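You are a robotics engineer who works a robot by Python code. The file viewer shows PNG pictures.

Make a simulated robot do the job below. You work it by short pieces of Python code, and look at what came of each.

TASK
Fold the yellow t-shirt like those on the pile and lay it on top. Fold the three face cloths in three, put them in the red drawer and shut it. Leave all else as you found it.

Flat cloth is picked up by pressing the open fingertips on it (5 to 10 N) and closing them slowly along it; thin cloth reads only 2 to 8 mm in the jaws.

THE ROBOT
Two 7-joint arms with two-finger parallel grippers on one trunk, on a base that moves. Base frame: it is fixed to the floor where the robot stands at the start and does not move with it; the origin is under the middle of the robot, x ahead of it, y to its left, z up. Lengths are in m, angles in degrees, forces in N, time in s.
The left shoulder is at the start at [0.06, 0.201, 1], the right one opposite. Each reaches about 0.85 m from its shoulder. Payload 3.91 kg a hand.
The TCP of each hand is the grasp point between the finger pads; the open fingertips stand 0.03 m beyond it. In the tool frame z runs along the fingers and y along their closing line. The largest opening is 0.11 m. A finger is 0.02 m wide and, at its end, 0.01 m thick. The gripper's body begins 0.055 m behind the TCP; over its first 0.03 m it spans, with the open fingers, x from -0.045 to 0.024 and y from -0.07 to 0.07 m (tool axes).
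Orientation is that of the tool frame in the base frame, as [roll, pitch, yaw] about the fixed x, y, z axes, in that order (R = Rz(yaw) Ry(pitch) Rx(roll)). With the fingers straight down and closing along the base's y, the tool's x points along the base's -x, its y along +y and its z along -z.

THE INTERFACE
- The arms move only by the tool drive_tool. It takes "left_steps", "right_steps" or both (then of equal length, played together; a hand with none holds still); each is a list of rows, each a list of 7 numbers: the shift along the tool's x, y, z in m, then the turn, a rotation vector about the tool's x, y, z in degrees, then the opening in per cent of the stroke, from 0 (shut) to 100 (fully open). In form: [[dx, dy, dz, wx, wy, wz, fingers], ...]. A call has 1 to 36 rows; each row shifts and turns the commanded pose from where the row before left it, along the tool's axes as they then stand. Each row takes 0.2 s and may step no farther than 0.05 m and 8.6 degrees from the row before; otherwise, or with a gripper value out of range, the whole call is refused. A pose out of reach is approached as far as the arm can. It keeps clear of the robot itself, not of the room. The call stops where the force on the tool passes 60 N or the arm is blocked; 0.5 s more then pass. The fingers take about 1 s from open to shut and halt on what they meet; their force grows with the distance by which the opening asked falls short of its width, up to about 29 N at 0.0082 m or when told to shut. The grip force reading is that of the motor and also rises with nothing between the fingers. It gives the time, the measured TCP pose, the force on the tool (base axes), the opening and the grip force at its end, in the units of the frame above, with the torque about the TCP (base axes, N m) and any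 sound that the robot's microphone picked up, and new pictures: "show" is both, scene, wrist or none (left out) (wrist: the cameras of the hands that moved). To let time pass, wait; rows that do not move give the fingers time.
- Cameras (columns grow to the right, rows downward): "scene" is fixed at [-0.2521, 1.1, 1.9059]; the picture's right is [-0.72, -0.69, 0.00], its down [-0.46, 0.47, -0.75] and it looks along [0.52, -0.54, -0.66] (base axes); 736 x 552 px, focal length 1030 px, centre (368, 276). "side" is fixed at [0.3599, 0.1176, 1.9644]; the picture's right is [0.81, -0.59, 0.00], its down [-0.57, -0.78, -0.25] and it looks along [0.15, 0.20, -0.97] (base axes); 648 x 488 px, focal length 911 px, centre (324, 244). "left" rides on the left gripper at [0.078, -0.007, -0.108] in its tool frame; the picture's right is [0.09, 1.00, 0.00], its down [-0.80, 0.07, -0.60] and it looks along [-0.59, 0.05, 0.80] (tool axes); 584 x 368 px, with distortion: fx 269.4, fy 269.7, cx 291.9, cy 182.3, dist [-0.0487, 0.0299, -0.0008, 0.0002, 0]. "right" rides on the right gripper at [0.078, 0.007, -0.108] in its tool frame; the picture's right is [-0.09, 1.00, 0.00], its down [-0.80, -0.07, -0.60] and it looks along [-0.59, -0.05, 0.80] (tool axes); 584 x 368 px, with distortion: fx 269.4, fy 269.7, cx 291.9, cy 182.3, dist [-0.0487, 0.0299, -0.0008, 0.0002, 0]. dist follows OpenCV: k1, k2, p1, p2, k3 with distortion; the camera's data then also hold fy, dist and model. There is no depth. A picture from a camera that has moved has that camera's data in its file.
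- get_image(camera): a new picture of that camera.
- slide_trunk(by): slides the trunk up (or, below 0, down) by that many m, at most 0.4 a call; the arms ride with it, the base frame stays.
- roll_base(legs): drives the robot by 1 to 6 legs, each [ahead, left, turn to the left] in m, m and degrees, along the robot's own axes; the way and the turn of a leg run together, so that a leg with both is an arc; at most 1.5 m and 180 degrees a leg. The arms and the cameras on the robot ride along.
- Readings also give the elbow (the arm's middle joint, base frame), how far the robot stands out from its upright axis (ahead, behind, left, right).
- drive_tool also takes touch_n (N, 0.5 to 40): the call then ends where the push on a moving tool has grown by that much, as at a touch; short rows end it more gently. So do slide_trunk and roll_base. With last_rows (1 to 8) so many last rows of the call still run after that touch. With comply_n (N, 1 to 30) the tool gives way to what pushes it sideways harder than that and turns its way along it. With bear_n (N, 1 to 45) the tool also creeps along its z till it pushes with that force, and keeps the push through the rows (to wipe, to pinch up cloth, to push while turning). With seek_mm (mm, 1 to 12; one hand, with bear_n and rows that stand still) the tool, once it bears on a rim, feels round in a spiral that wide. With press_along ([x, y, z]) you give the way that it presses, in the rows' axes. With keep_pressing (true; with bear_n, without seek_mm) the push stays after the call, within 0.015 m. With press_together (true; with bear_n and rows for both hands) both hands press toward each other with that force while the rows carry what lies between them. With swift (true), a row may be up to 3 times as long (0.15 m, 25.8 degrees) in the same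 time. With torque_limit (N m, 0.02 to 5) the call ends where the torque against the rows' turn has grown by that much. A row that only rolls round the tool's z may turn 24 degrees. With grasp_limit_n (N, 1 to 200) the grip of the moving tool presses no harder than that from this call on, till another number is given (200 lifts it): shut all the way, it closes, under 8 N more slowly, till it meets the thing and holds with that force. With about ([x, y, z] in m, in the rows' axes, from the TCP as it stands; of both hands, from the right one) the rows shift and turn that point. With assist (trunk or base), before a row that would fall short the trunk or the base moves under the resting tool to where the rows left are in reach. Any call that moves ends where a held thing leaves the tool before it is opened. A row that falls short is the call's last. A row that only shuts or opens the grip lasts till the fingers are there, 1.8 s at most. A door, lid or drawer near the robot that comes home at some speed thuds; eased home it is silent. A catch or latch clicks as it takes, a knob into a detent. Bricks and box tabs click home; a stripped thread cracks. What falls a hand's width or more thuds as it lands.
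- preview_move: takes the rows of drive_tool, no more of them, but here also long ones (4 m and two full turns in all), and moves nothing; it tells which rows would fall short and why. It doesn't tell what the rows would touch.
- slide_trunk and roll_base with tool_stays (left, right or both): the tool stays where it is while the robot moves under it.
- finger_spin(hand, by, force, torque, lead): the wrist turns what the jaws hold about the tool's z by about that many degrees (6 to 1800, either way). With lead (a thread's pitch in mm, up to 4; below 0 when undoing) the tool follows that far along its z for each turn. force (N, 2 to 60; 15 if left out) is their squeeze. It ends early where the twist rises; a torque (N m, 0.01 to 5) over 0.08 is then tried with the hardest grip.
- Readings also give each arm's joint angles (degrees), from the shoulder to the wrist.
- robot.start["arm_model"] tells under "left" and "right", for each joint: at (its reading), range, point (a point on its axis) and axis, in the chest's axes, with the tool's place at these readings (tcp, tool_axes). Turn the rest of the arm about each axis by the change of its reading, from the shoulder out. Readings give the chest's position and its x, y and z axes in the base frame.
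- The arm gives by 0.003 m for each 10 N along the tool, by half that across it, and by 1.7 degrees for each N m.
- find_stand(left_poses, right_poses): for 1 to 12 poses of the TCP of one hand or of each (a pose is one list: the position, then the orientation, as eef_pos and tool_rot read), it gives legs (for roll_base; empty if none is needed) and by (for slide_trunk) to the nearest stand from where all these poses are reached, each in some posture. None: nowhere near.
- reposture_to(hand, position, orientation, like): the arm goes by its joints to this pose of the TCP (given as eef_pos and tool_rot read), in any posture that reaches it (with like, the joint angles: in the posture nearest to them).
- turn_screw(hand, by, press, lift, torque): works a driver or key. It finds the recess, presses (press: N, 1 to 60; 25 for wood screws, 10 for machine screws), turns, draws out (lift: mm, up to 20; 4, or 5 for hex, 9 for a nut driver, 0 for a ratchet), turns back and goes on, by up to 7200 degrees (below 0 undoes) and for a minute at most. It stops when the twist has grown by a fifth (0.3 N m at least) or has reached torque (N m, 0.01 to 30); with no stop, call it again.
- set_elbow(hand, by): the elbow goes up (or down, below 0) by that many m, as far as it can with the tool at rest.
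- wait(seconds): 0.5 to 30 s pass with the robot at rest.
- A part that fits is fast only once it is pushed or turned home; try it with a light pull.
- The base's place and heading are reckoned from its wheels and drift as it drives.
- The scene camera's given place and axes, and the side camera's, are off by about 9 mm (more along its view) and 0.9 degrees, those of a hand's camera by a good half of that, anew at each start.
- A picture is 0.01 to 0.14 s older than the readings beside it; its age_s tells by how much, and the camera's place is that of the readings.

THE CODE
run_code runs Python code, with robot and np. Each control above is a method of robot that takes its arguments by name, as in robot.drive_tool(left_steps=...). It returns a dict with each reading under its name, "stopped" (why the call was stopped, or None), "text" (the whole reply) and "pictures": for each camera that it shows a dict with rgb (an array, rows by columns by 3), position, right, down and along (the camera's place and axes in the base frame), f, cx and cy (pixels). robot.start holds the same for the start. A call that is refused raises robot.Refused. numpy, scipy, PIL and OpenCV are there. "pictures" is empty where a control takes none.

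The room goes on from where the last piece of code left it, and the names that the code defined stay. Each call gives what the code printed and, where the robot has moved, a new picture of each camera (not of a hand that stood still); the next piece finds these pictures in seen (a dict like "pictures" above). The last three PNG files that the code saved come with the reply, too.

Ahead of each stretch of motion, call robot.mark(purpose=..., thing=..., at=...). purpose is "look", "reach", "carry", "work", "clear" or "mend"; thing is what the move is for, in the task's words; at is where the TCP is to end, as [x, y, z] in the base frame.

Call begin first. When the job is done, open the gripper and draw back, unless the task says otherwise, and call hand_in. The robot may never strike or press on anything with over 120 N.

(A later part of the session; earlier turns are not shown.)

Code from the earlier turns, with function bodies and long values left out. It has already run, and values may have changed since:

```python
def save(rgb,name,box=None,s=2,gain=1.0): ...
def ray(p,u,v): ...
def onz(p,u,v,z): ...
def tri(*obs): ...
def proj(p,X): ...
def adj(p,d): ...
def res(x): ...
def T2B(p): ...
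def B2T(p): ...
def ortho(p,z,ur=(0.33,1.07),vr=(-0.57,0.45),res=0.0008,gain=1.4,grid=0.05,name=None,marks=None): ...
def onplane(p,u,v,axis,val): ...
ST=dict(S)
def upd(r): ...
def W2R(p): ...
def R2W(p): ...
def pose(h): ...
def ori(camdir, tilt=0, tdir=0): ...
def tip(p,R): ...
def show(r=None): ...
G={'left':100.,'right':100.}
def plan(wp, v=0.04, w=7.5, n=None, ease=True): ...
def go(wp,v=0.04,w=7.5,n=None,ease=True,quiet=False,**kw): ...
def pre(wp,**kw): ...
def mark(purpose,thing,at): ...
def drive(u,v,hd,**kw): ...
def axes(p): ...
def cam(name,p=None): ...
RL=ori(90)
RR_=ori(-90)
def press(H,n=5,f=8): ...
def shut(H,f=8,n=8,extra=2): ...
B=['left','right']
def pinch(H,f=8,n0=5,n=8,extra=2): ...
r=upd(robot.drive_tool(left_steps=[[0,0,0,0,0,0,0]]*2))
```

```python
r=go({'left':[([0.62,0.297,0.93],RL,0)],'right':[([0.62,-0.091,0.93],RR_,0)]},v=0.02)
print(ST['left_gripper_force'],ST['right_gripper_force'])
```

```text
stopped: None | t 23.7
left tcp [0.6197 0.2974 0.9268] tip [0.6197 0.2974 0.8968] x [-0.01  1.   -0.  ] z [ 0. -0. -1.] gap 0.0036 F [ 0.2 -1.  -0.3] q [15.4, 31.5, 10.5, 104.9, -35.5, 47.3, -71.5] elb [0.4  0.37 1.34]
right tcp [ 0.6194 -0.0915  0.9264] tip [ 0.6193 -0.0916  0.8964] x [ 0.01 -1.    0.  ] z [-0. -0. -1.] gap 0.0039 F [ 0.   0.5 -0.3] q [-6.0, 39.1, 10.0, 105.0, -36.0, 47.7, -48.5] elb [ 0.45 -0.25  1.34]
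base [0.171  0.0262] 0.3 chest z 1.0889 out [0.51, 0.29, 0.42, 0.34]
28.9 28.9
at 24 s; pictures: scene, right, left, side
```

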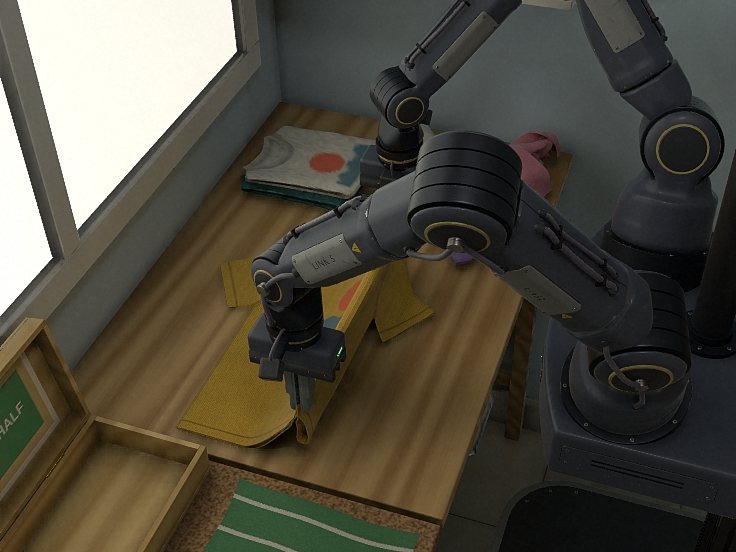

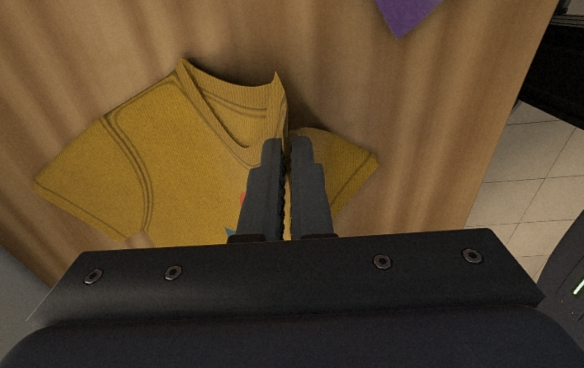

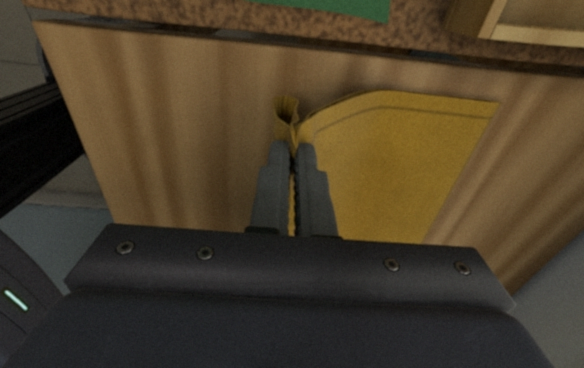

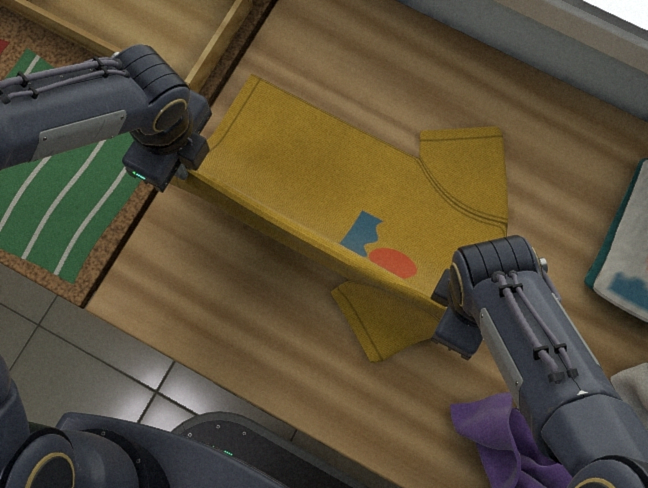

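```python
def both(pts,vl,vr,Rl,Rr,g=None): return {'left':[([u,vl,z],Rl,g) for u,z in pts],'right':[([u,vr,z],Rr,g) for u,z in pts]}
r=go(both([(0.57,1.08),(0.45,1.185)],0.298,-0.092,RL,RR_,0),v=0.03)
```

```text
stopped: None | t 26.9
left tcp [0.4491 0.2973 1.1853] tip [0.4491 0.2974 1.1553] x [0.   1.   0.01] z [ 0.    0.01 -1.  ] gap 0.0035 F [-0.1 -0.4  0.1] q [11.8, -16.1, 16.2, 108.7, -15.9, 88.2, -86.2] elb [0.14 0.32 1.4 ]
right tcp [ 0.4505 -0.0917  1.1856] tip [ 0.4505 -0.0917  1.1556] x [-0. -1.  0.] z [ 0. -0. -1.] gap 0.0039 F [-0.3  0.3 -0.7] q [-15.6, -3.1, 23.4, 108.3, -14.3, 87.5, -48.2] elb [ 0.22 -0.3   1.4 ]
base [0.171  0.0262] 0.3 chest z 1.0889 out [0.34, 0.29, 0.38, 0.4]
at 27 s; pictures: scene, right, left, side
```

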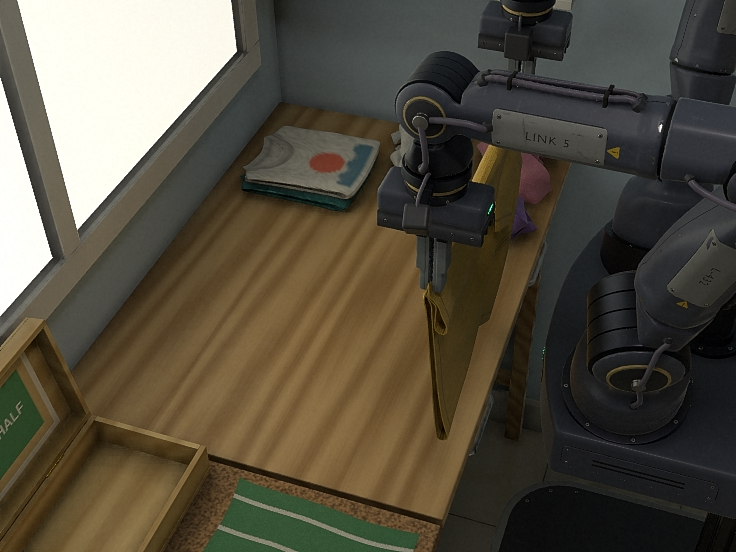

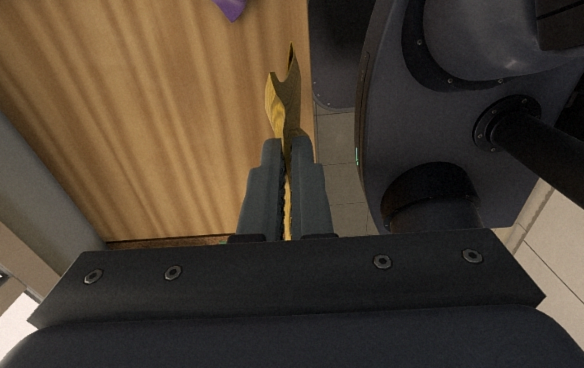

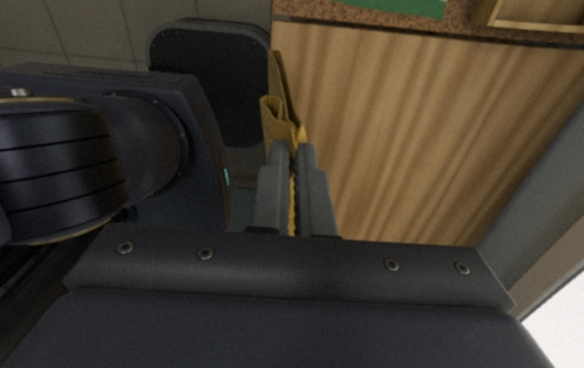

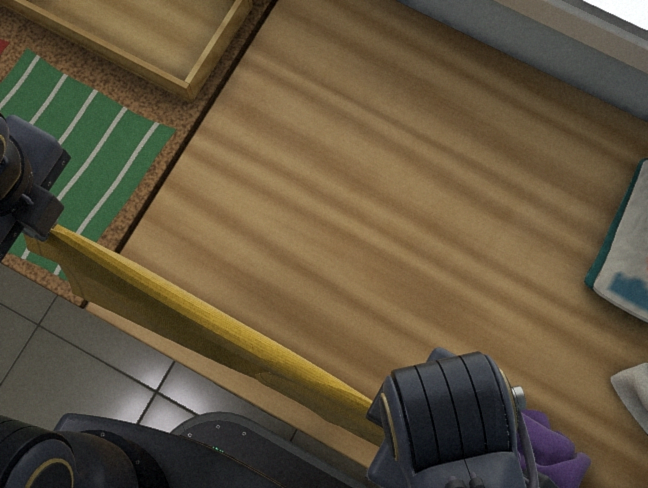

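```python
r=go(both([(0.50,1.145),(0.70,0.96),(0.785,0.868),(0.825,0.843)],0.298,-0.092,RL,RR_,0),v=0.022)
C={n:cam(n) for n in('side','scene')}
ortho(C['side'],.805,name='a.png')
```

```text
stopped: None | t 34.4
left tcp [0.8249 0.2981 0.842 ] tip [0.8248 0.2979 0.812 ] x [-0.01  1.   -0.01] z [-0.   -0.01 -1.  ] gap 0.0036 F [-0.3 -0.3  0.2] q [11.7, 69.6, 11.2, 46.1, -33.3, 65.7, -83.9] elb [0.54 0.33 1.18]
right tcp [ 0.8245 -0.0914  0.8414] tip [ 0.8244 -0.0914  0.8114] x [ 0.01 -1.    0.  ] z [-0.01 -0.   -1.  ] gap 0.0039 F [-0.3  0.7 -0.1] q [-2.2, 74.2, 9.9, 46.9, -32.9, 65.3, -68.9] elb [ 0.56 -0.19  1.18]
base [0.171  0.0262] 0.3 chest z 1.0889 out [0.71, 0.29, 0.37, 0.29]
at 34 s; pictures: scene, right, left, side, a.png
```

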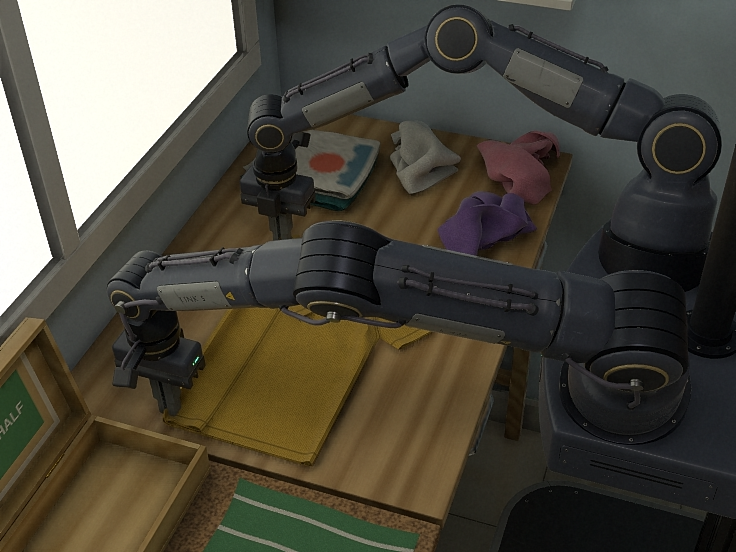

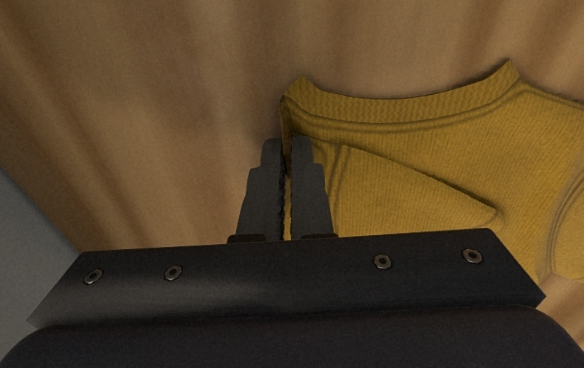

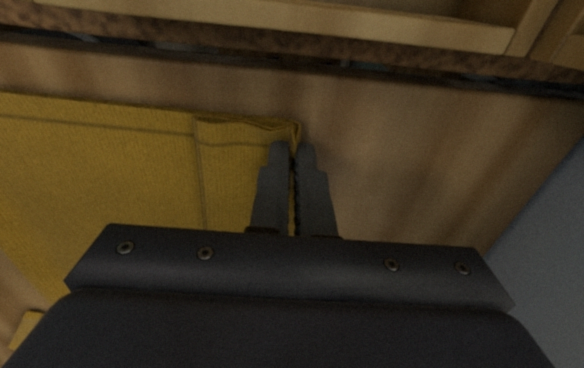

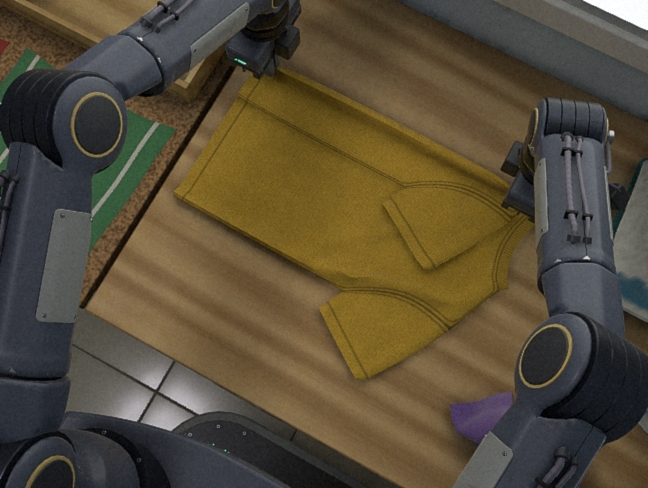

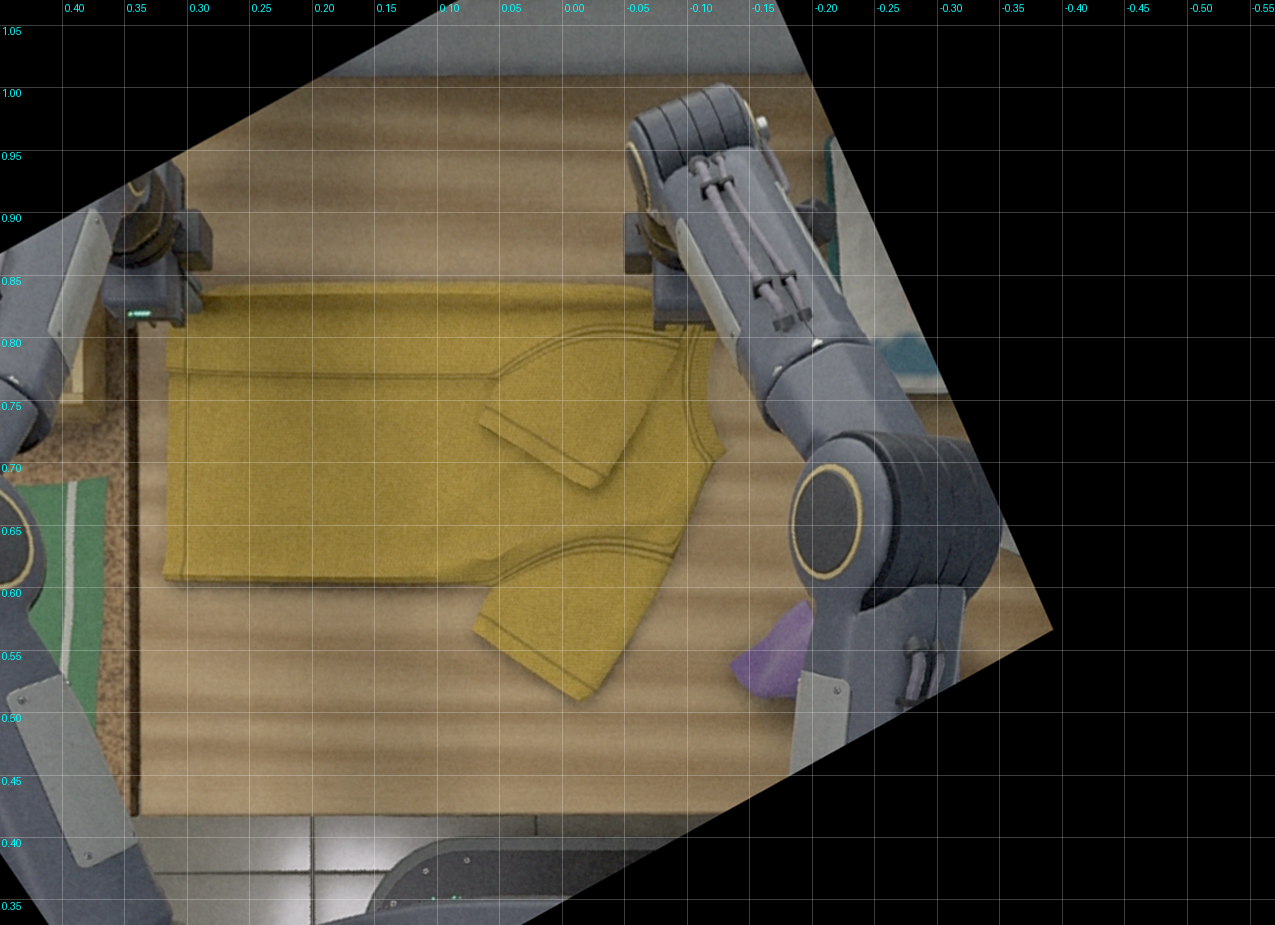

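```python
mark('clear','yellow t-shirt',[0.84,0.298,0.89])
r=upd(robot.drive_tool(left_steps=[[0,0,0,0,0,0,20]],right_steps=[[0,0,0,0,0,0,20]]));G.update(left=20,right=20)
r=go(both([(0.843,0.856),(0.835,0.895)],0.298,-0.092,RL,RR_,30),v=0.015,quiet=True)
mark('reach','yellow t-shirt',[0.618,0.30,0.835])
r=go({'left':[([0.72,0.30,0.905],RL,32),([0.618,0.30,0.862],RL,32)],'right':[([0.68,-0.05,0.905],RR_,32),([0.53,-0.006,0.862],RR_,32)]})
def look(z=.805,ur=(0.38,1.03),vr=(-0.25,0.40),res=0.0006,name='a.png',c='side',**kw):
    global C
    C[c]=cam(c);return ortho(C[c],z,ur,vr,res,name=name,**kw)
look()
```

```text
stopped: None | t 39.8
left tcp [0.6179 0.3005 0.8614] tip [0.618  0.3006 0.8314] x [-0.  1.  0.] z [ 0.  0. -1.] gap 0.0356 F [ 0.   0.  -0.1] q [14.5, 39.7, 4.9, 105.7, -40.0, 37.4, -68.6] elb [0.44 0.37 1.32]
right tcp [ 0.5288 -0.0068  0.8615] tip [ 0.5289 -0.0069  0.8315] x [ 0. -1.  0.] z [ 0. -0. -1.] gap 0.0358 F [ 0.1  0.3 -0.1] q [-24.7, 48.5, 2.8, 117.2, -42.7, 30.5, -22.9] elb [ 0.46 -0.15  1.34]
base [0.171  0.0262] 0.3 chest z 1.0889 out [0.5, 0.29, 0.41, 0.29]
at 40 s; pictures: scene, right, left, side, a.png
```

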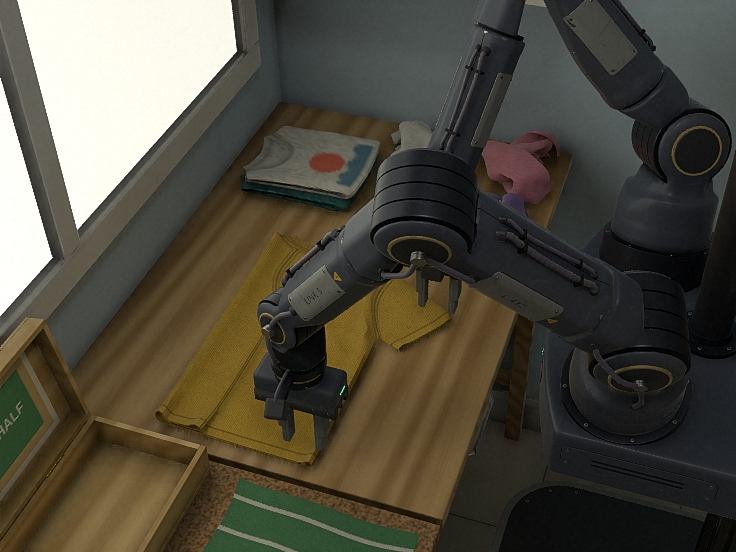

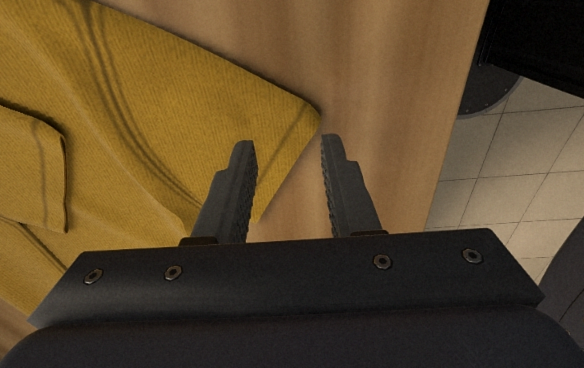

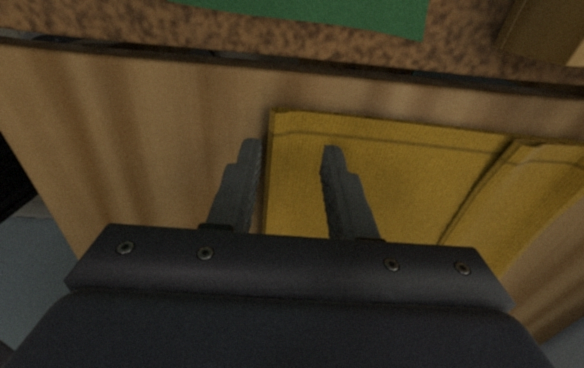

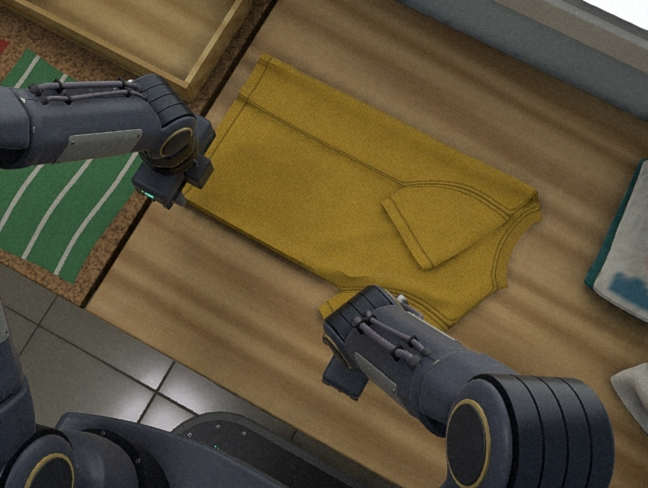

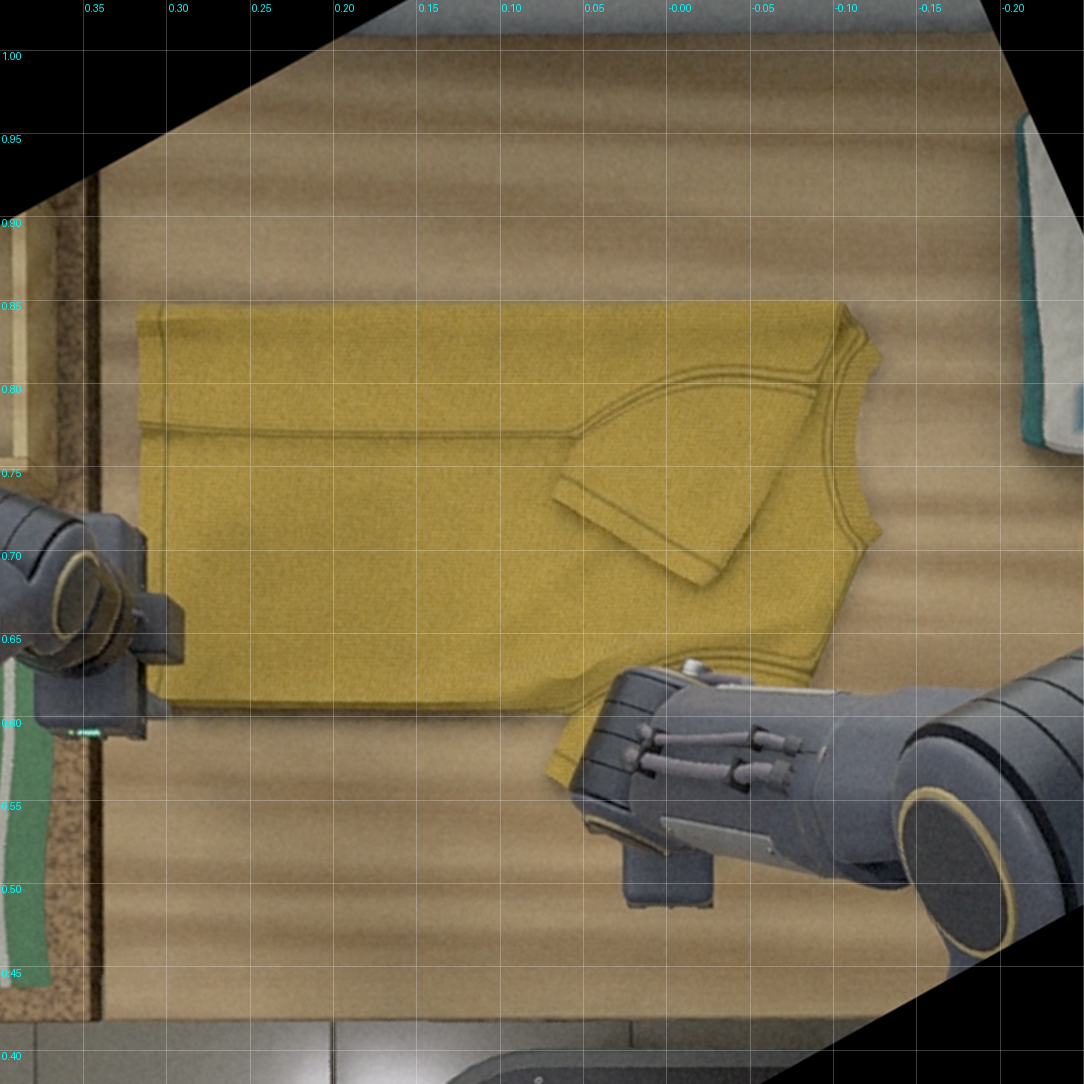

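```python
r=go({'left':[([0.619,0.298,0.837],RL,32)],'right':[([0.530,-0.009,0.837],RR_,32)]},v=0.015,quiet=True)
def pinch(H,f=8,n0=5,n=3,extra=1,shift=None):
    rows={}
    for h in H:
        R=pose(h)[1];d=R.inv().apply(np.array((shift or {}).get(h,[0,0,0]),float))/n
        rows[h+'_steps']=[[0,0,0,0,0,0,G[h]]]*n0+[[*map(float,d),0,0,0,float(g)] for g in np.linspace(G[h],0,n+1)[1:]]+[[0,0,0,0,0,0,0]]*extra
    r=upd(robot.drive_tool(**rows,bear_n=f))
    for h in H:G[h]=0.
    show(r);print('grip',ST['left_gripper_force'],ST['right_gripper_force']);return r
r=pinch(B,8,6,3)
look()
```

```text
stopped: None | t 49.4
left tcp [0.6204 0.2981 0.8324] tip [0.6204 0.2979 0.8024] x [ 0.    1.   -0.01] z [ 0.   -0.01 -1.  ] gap 0.0043 F [ 0.9 -0.1  6.6] q [14.9, 44.2, 3.7, 104.4, -41.5, 34.0, -67.7] elb [0.46 0.37 1.3 ]
right tcp [ 0.5308 -0.0084  0.8323] tip [ 0.5307 -0.0083  0.8023] x [-0. -1. -0.] z [-0.  0. -1.] gap 0.0029 F [-1.   1.1  9. ] q [-24.7, 53.3, 0.2, 116.1, -44.9, 26.1, -21.3] elb [ 0.48 -0.14  1.32]
base [0.171  0.0262] 0.3 chest z 1.0889 out [0.51, 0.29, 0.41, 0.29]
grip 9.1 4.4
at 49 s; pictures: scene, right, left, side, a.png
```

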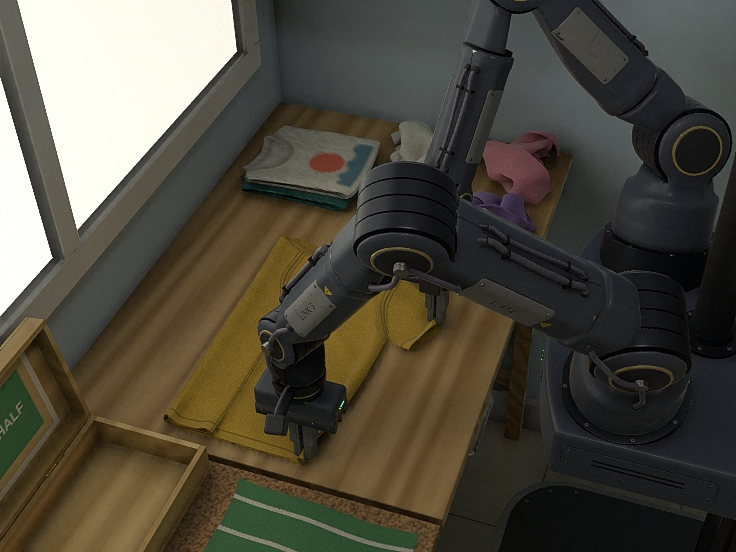

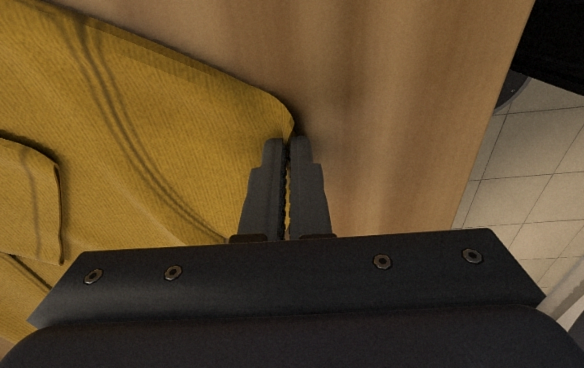

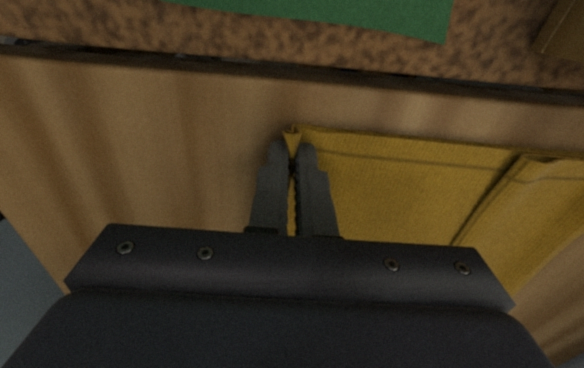

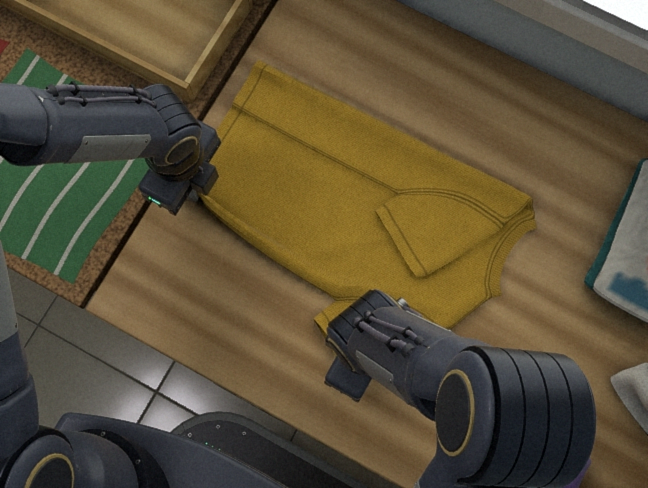

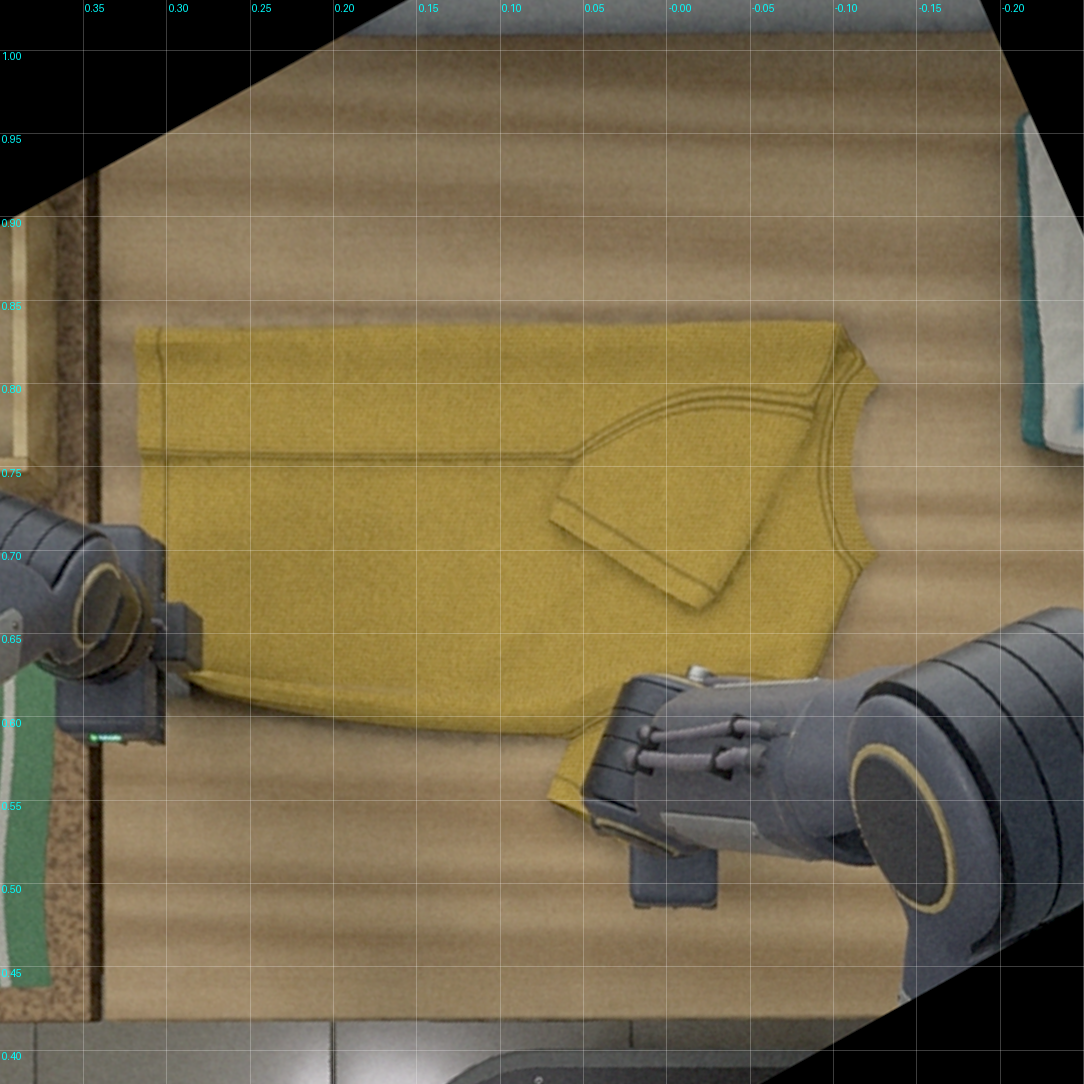

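```python
def arc(p0,p1,h,R0,tilt,tdir,cd,angs=(25,55,90,125,155,180),g=0):
    p0=np.array(p0,float);p1=np.array(p1,float);out=[]
    for a in angs:
        s=(1-np.cos(np.radians(a)))/2
        p=p0+(p1-p0)*s+[0,0,h*np.sin(np.radians(a))]
        R=ori(cd,tilt*a/180,tdir);out.append((tip(p,R),R,g))
    return out
wp={'left':arc([.6204,.298,.804],[.703,.298,.817],.042,RL,28,180,90),'right':arc([.531,-.0085,.804],[.790,-.0085,.822],.112,RR_,8,180,-90)}
pre(wp,v=0.02)
mark('work','yellow t-shirt',[0.79,-0.0085,0.852])
r=go(wp,v=0.02);look()
```

```text
21 rows
every row is in reach
stopped: None | t 54.1
left tcp [0.7164 0.298  0.8404] tip [0.7022 0.2981 0.8139] x [0. 1. 0.] z [-0.47  0.   -0.88] gap 0.0036 F [-1.   0.  -0.4] q [11.5, 69.8, 7.7, 50.5, -28.7, 88.4, -84.4] elb [0.54 0.33 1.18]
right tcp [ 0.7939 -0.009   0.8486] tip [ 0.7898 -0.009   0.8189] x [ 0. -1.  0.] z [-0.14 -0.   -0.99] gap 0.0028 F [-0.3  0.3  0.5] q [-9.8, 79.4, 11.2, 40.4, -29.5, 75.6, -63.7] elb [ 0.56 -0.14  1.17]
base [0.171  0.0262] 0.3 chest z 1.0889 out [0.7, 0.29, 0.37, 0.29]
at 54 s; pictures: scene, right, left, side, a.png
```

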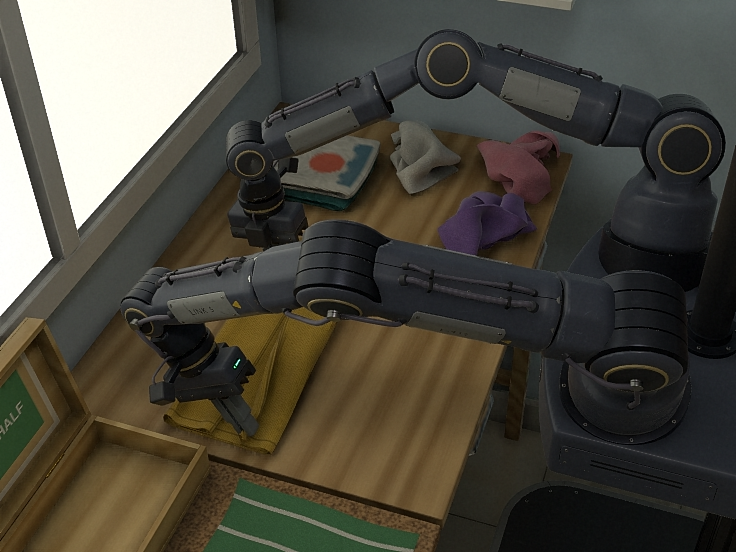

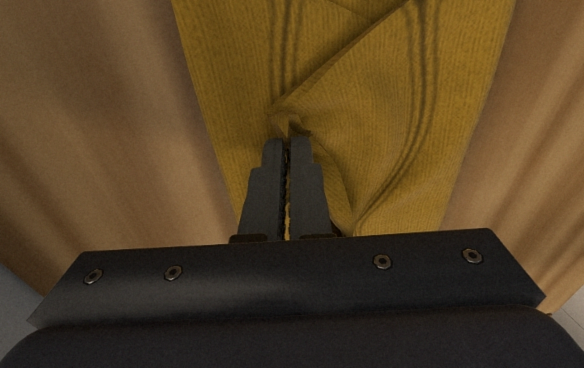

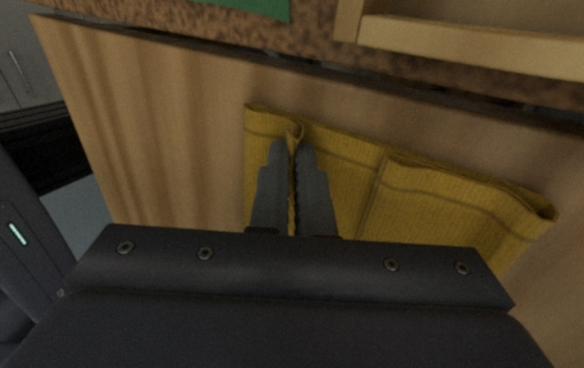

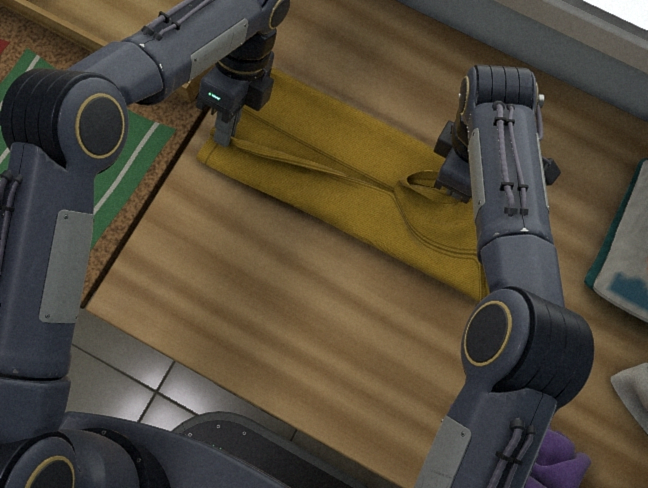

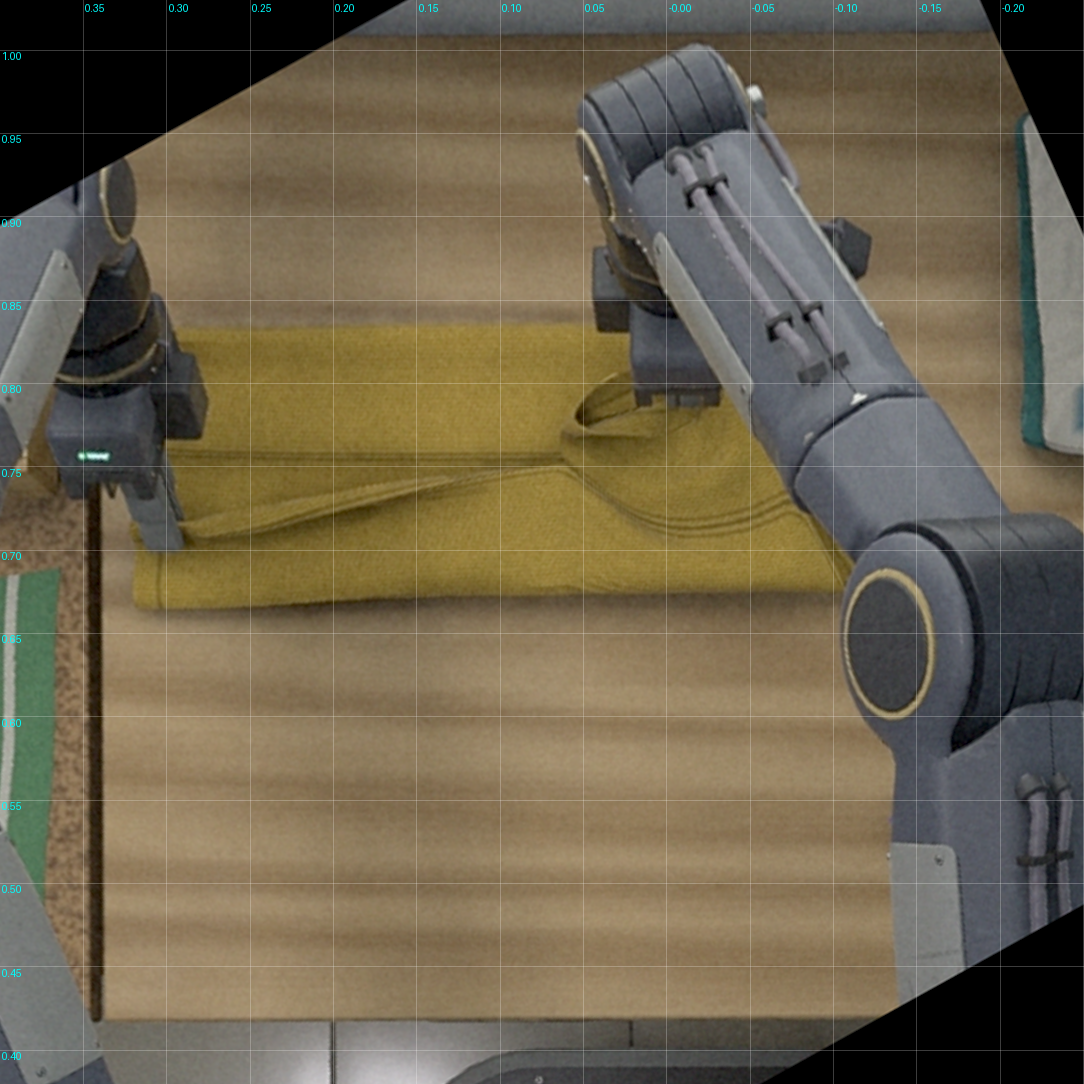

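```python
mark('clear','yellow t-shirt',[0.55,-0.22,1.0])
r=upd(robot.drive_tool(left_steps=[[0,0,0,0,0,0,20]],right_steps=[[0,0,0,0,0,0,20]]));G.update(left=20,right=20)
Ra=ori(90,25,180);Rb=ori(-90,5,180)
r=go({'left':[(tip([.728,.298,.828],Ra),Ra,28),(tip([.745,.298,.86],Ra),ori(95,20,180),32)],'right':[(tip([.815,-.009,.834],Rb),Rb,28),(tip([.822,-.009,.865],RR_),RR_,32)]},v=0.015,quiet=True)
mark('reach','yellow t-shirt',[0.75,0.30,0.835])
R180=ori(180)
r=go({'left':[([.752,.30,.905],ori(140,8,180),38),([.75,.30,.875],R180,38)],'right':[([.72,-.12,.96],ori(-130),45),([.56,-.25,1.0],ori(-150),55)]})
look()
```

```text
stopped: None | t 60.6
left tcp [0.7499 0.2991 0.8745] tip [0.7498 0.2992 0.8445] x [-1.   -0.01  0.  ] z [-0.  0. -1.] gap 0.0416 F [0.3 0.1 0.1] q [2.2, 53.9, -9.2, 72.7, -16.1, 52.1, 2.0] elb [0.5  0.31 1.27]
right tcp [ 0.5594 -0.2523  0.9989] tip [ 0.5595 -0.2523  0.9689] x [-0.86 -0.5  -0.  ] z [ 0.  0. -1.] gap 0.0598 F [-0.2 -0.1  0.1] q [1.1, 13.6, -5.5, 114.8, -24.0, 51.6, -21.1] elb [ 0.31 -0.29  1.4 ]
base [0.171  0.0262] 0.3 chest z 1.0889 out [0.63, 0.29, 0.34, 0.38]
at 61 s; pictures: scene, right, left, side, a.png
```

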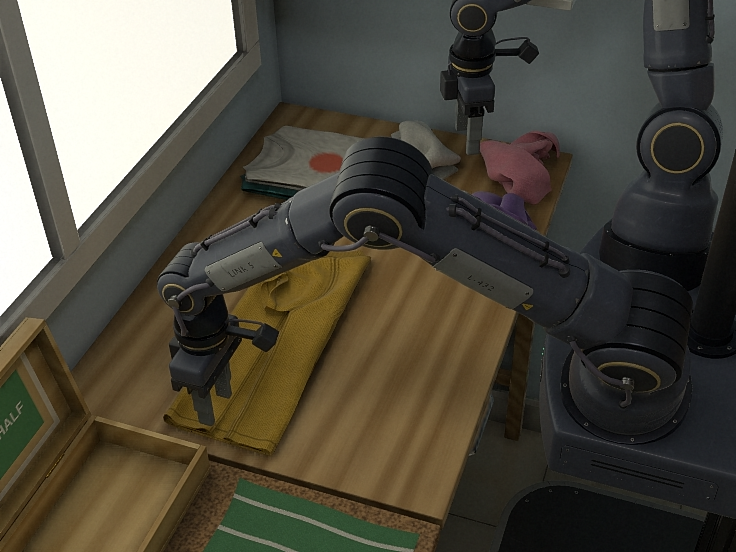

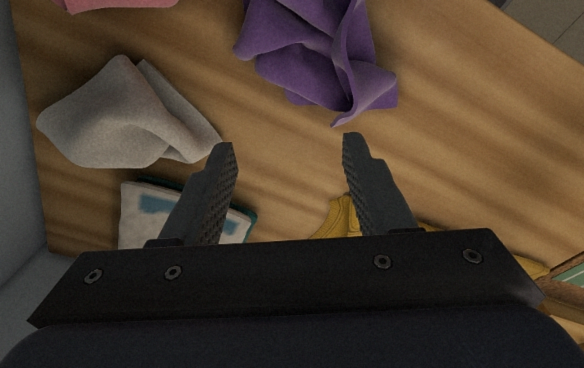

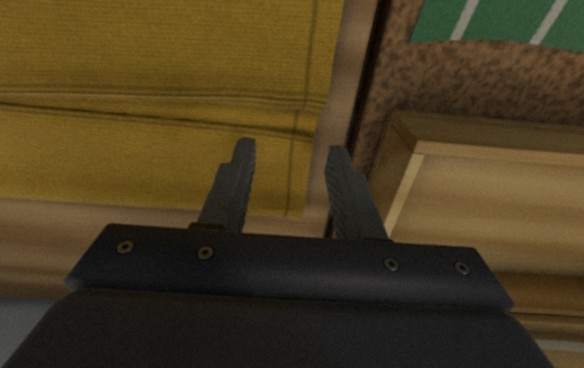

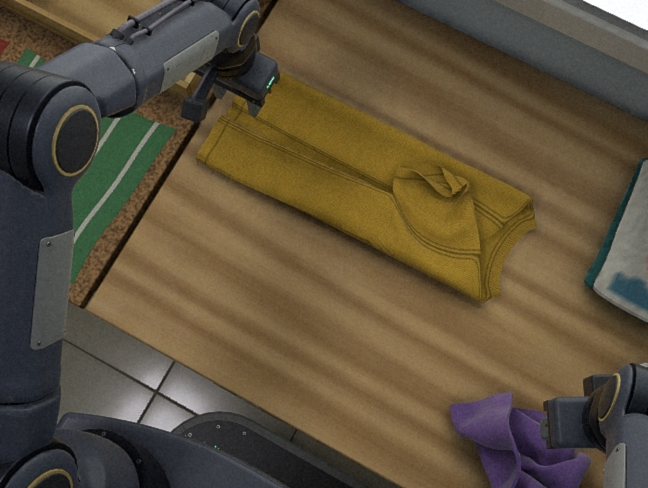

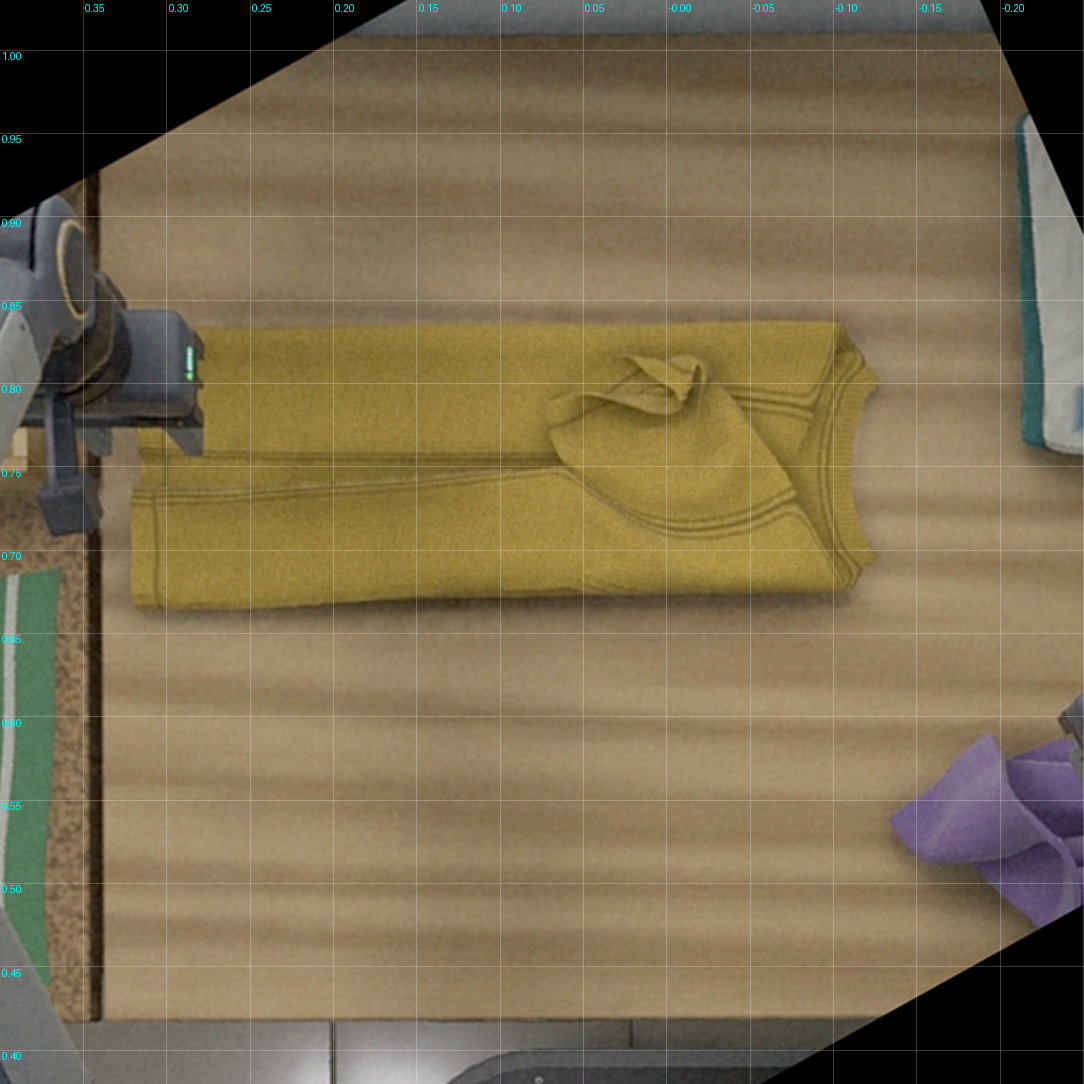

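```python
C['scene']=cam('scene');C['right']=cam('right');Cr1=C['right']
save(C['side']['rgb'],'a.png',(370,140,550,310),6,1.3)
save(C['scene']['rgb'],'b.png',(220,230,380,350),7,1.5)
save(C['right']['rgb'],'c.png',(0,0,450,260),3.2,1.6)
```

```text
at 61 s; pictures: a.png, b.png, c.png
```

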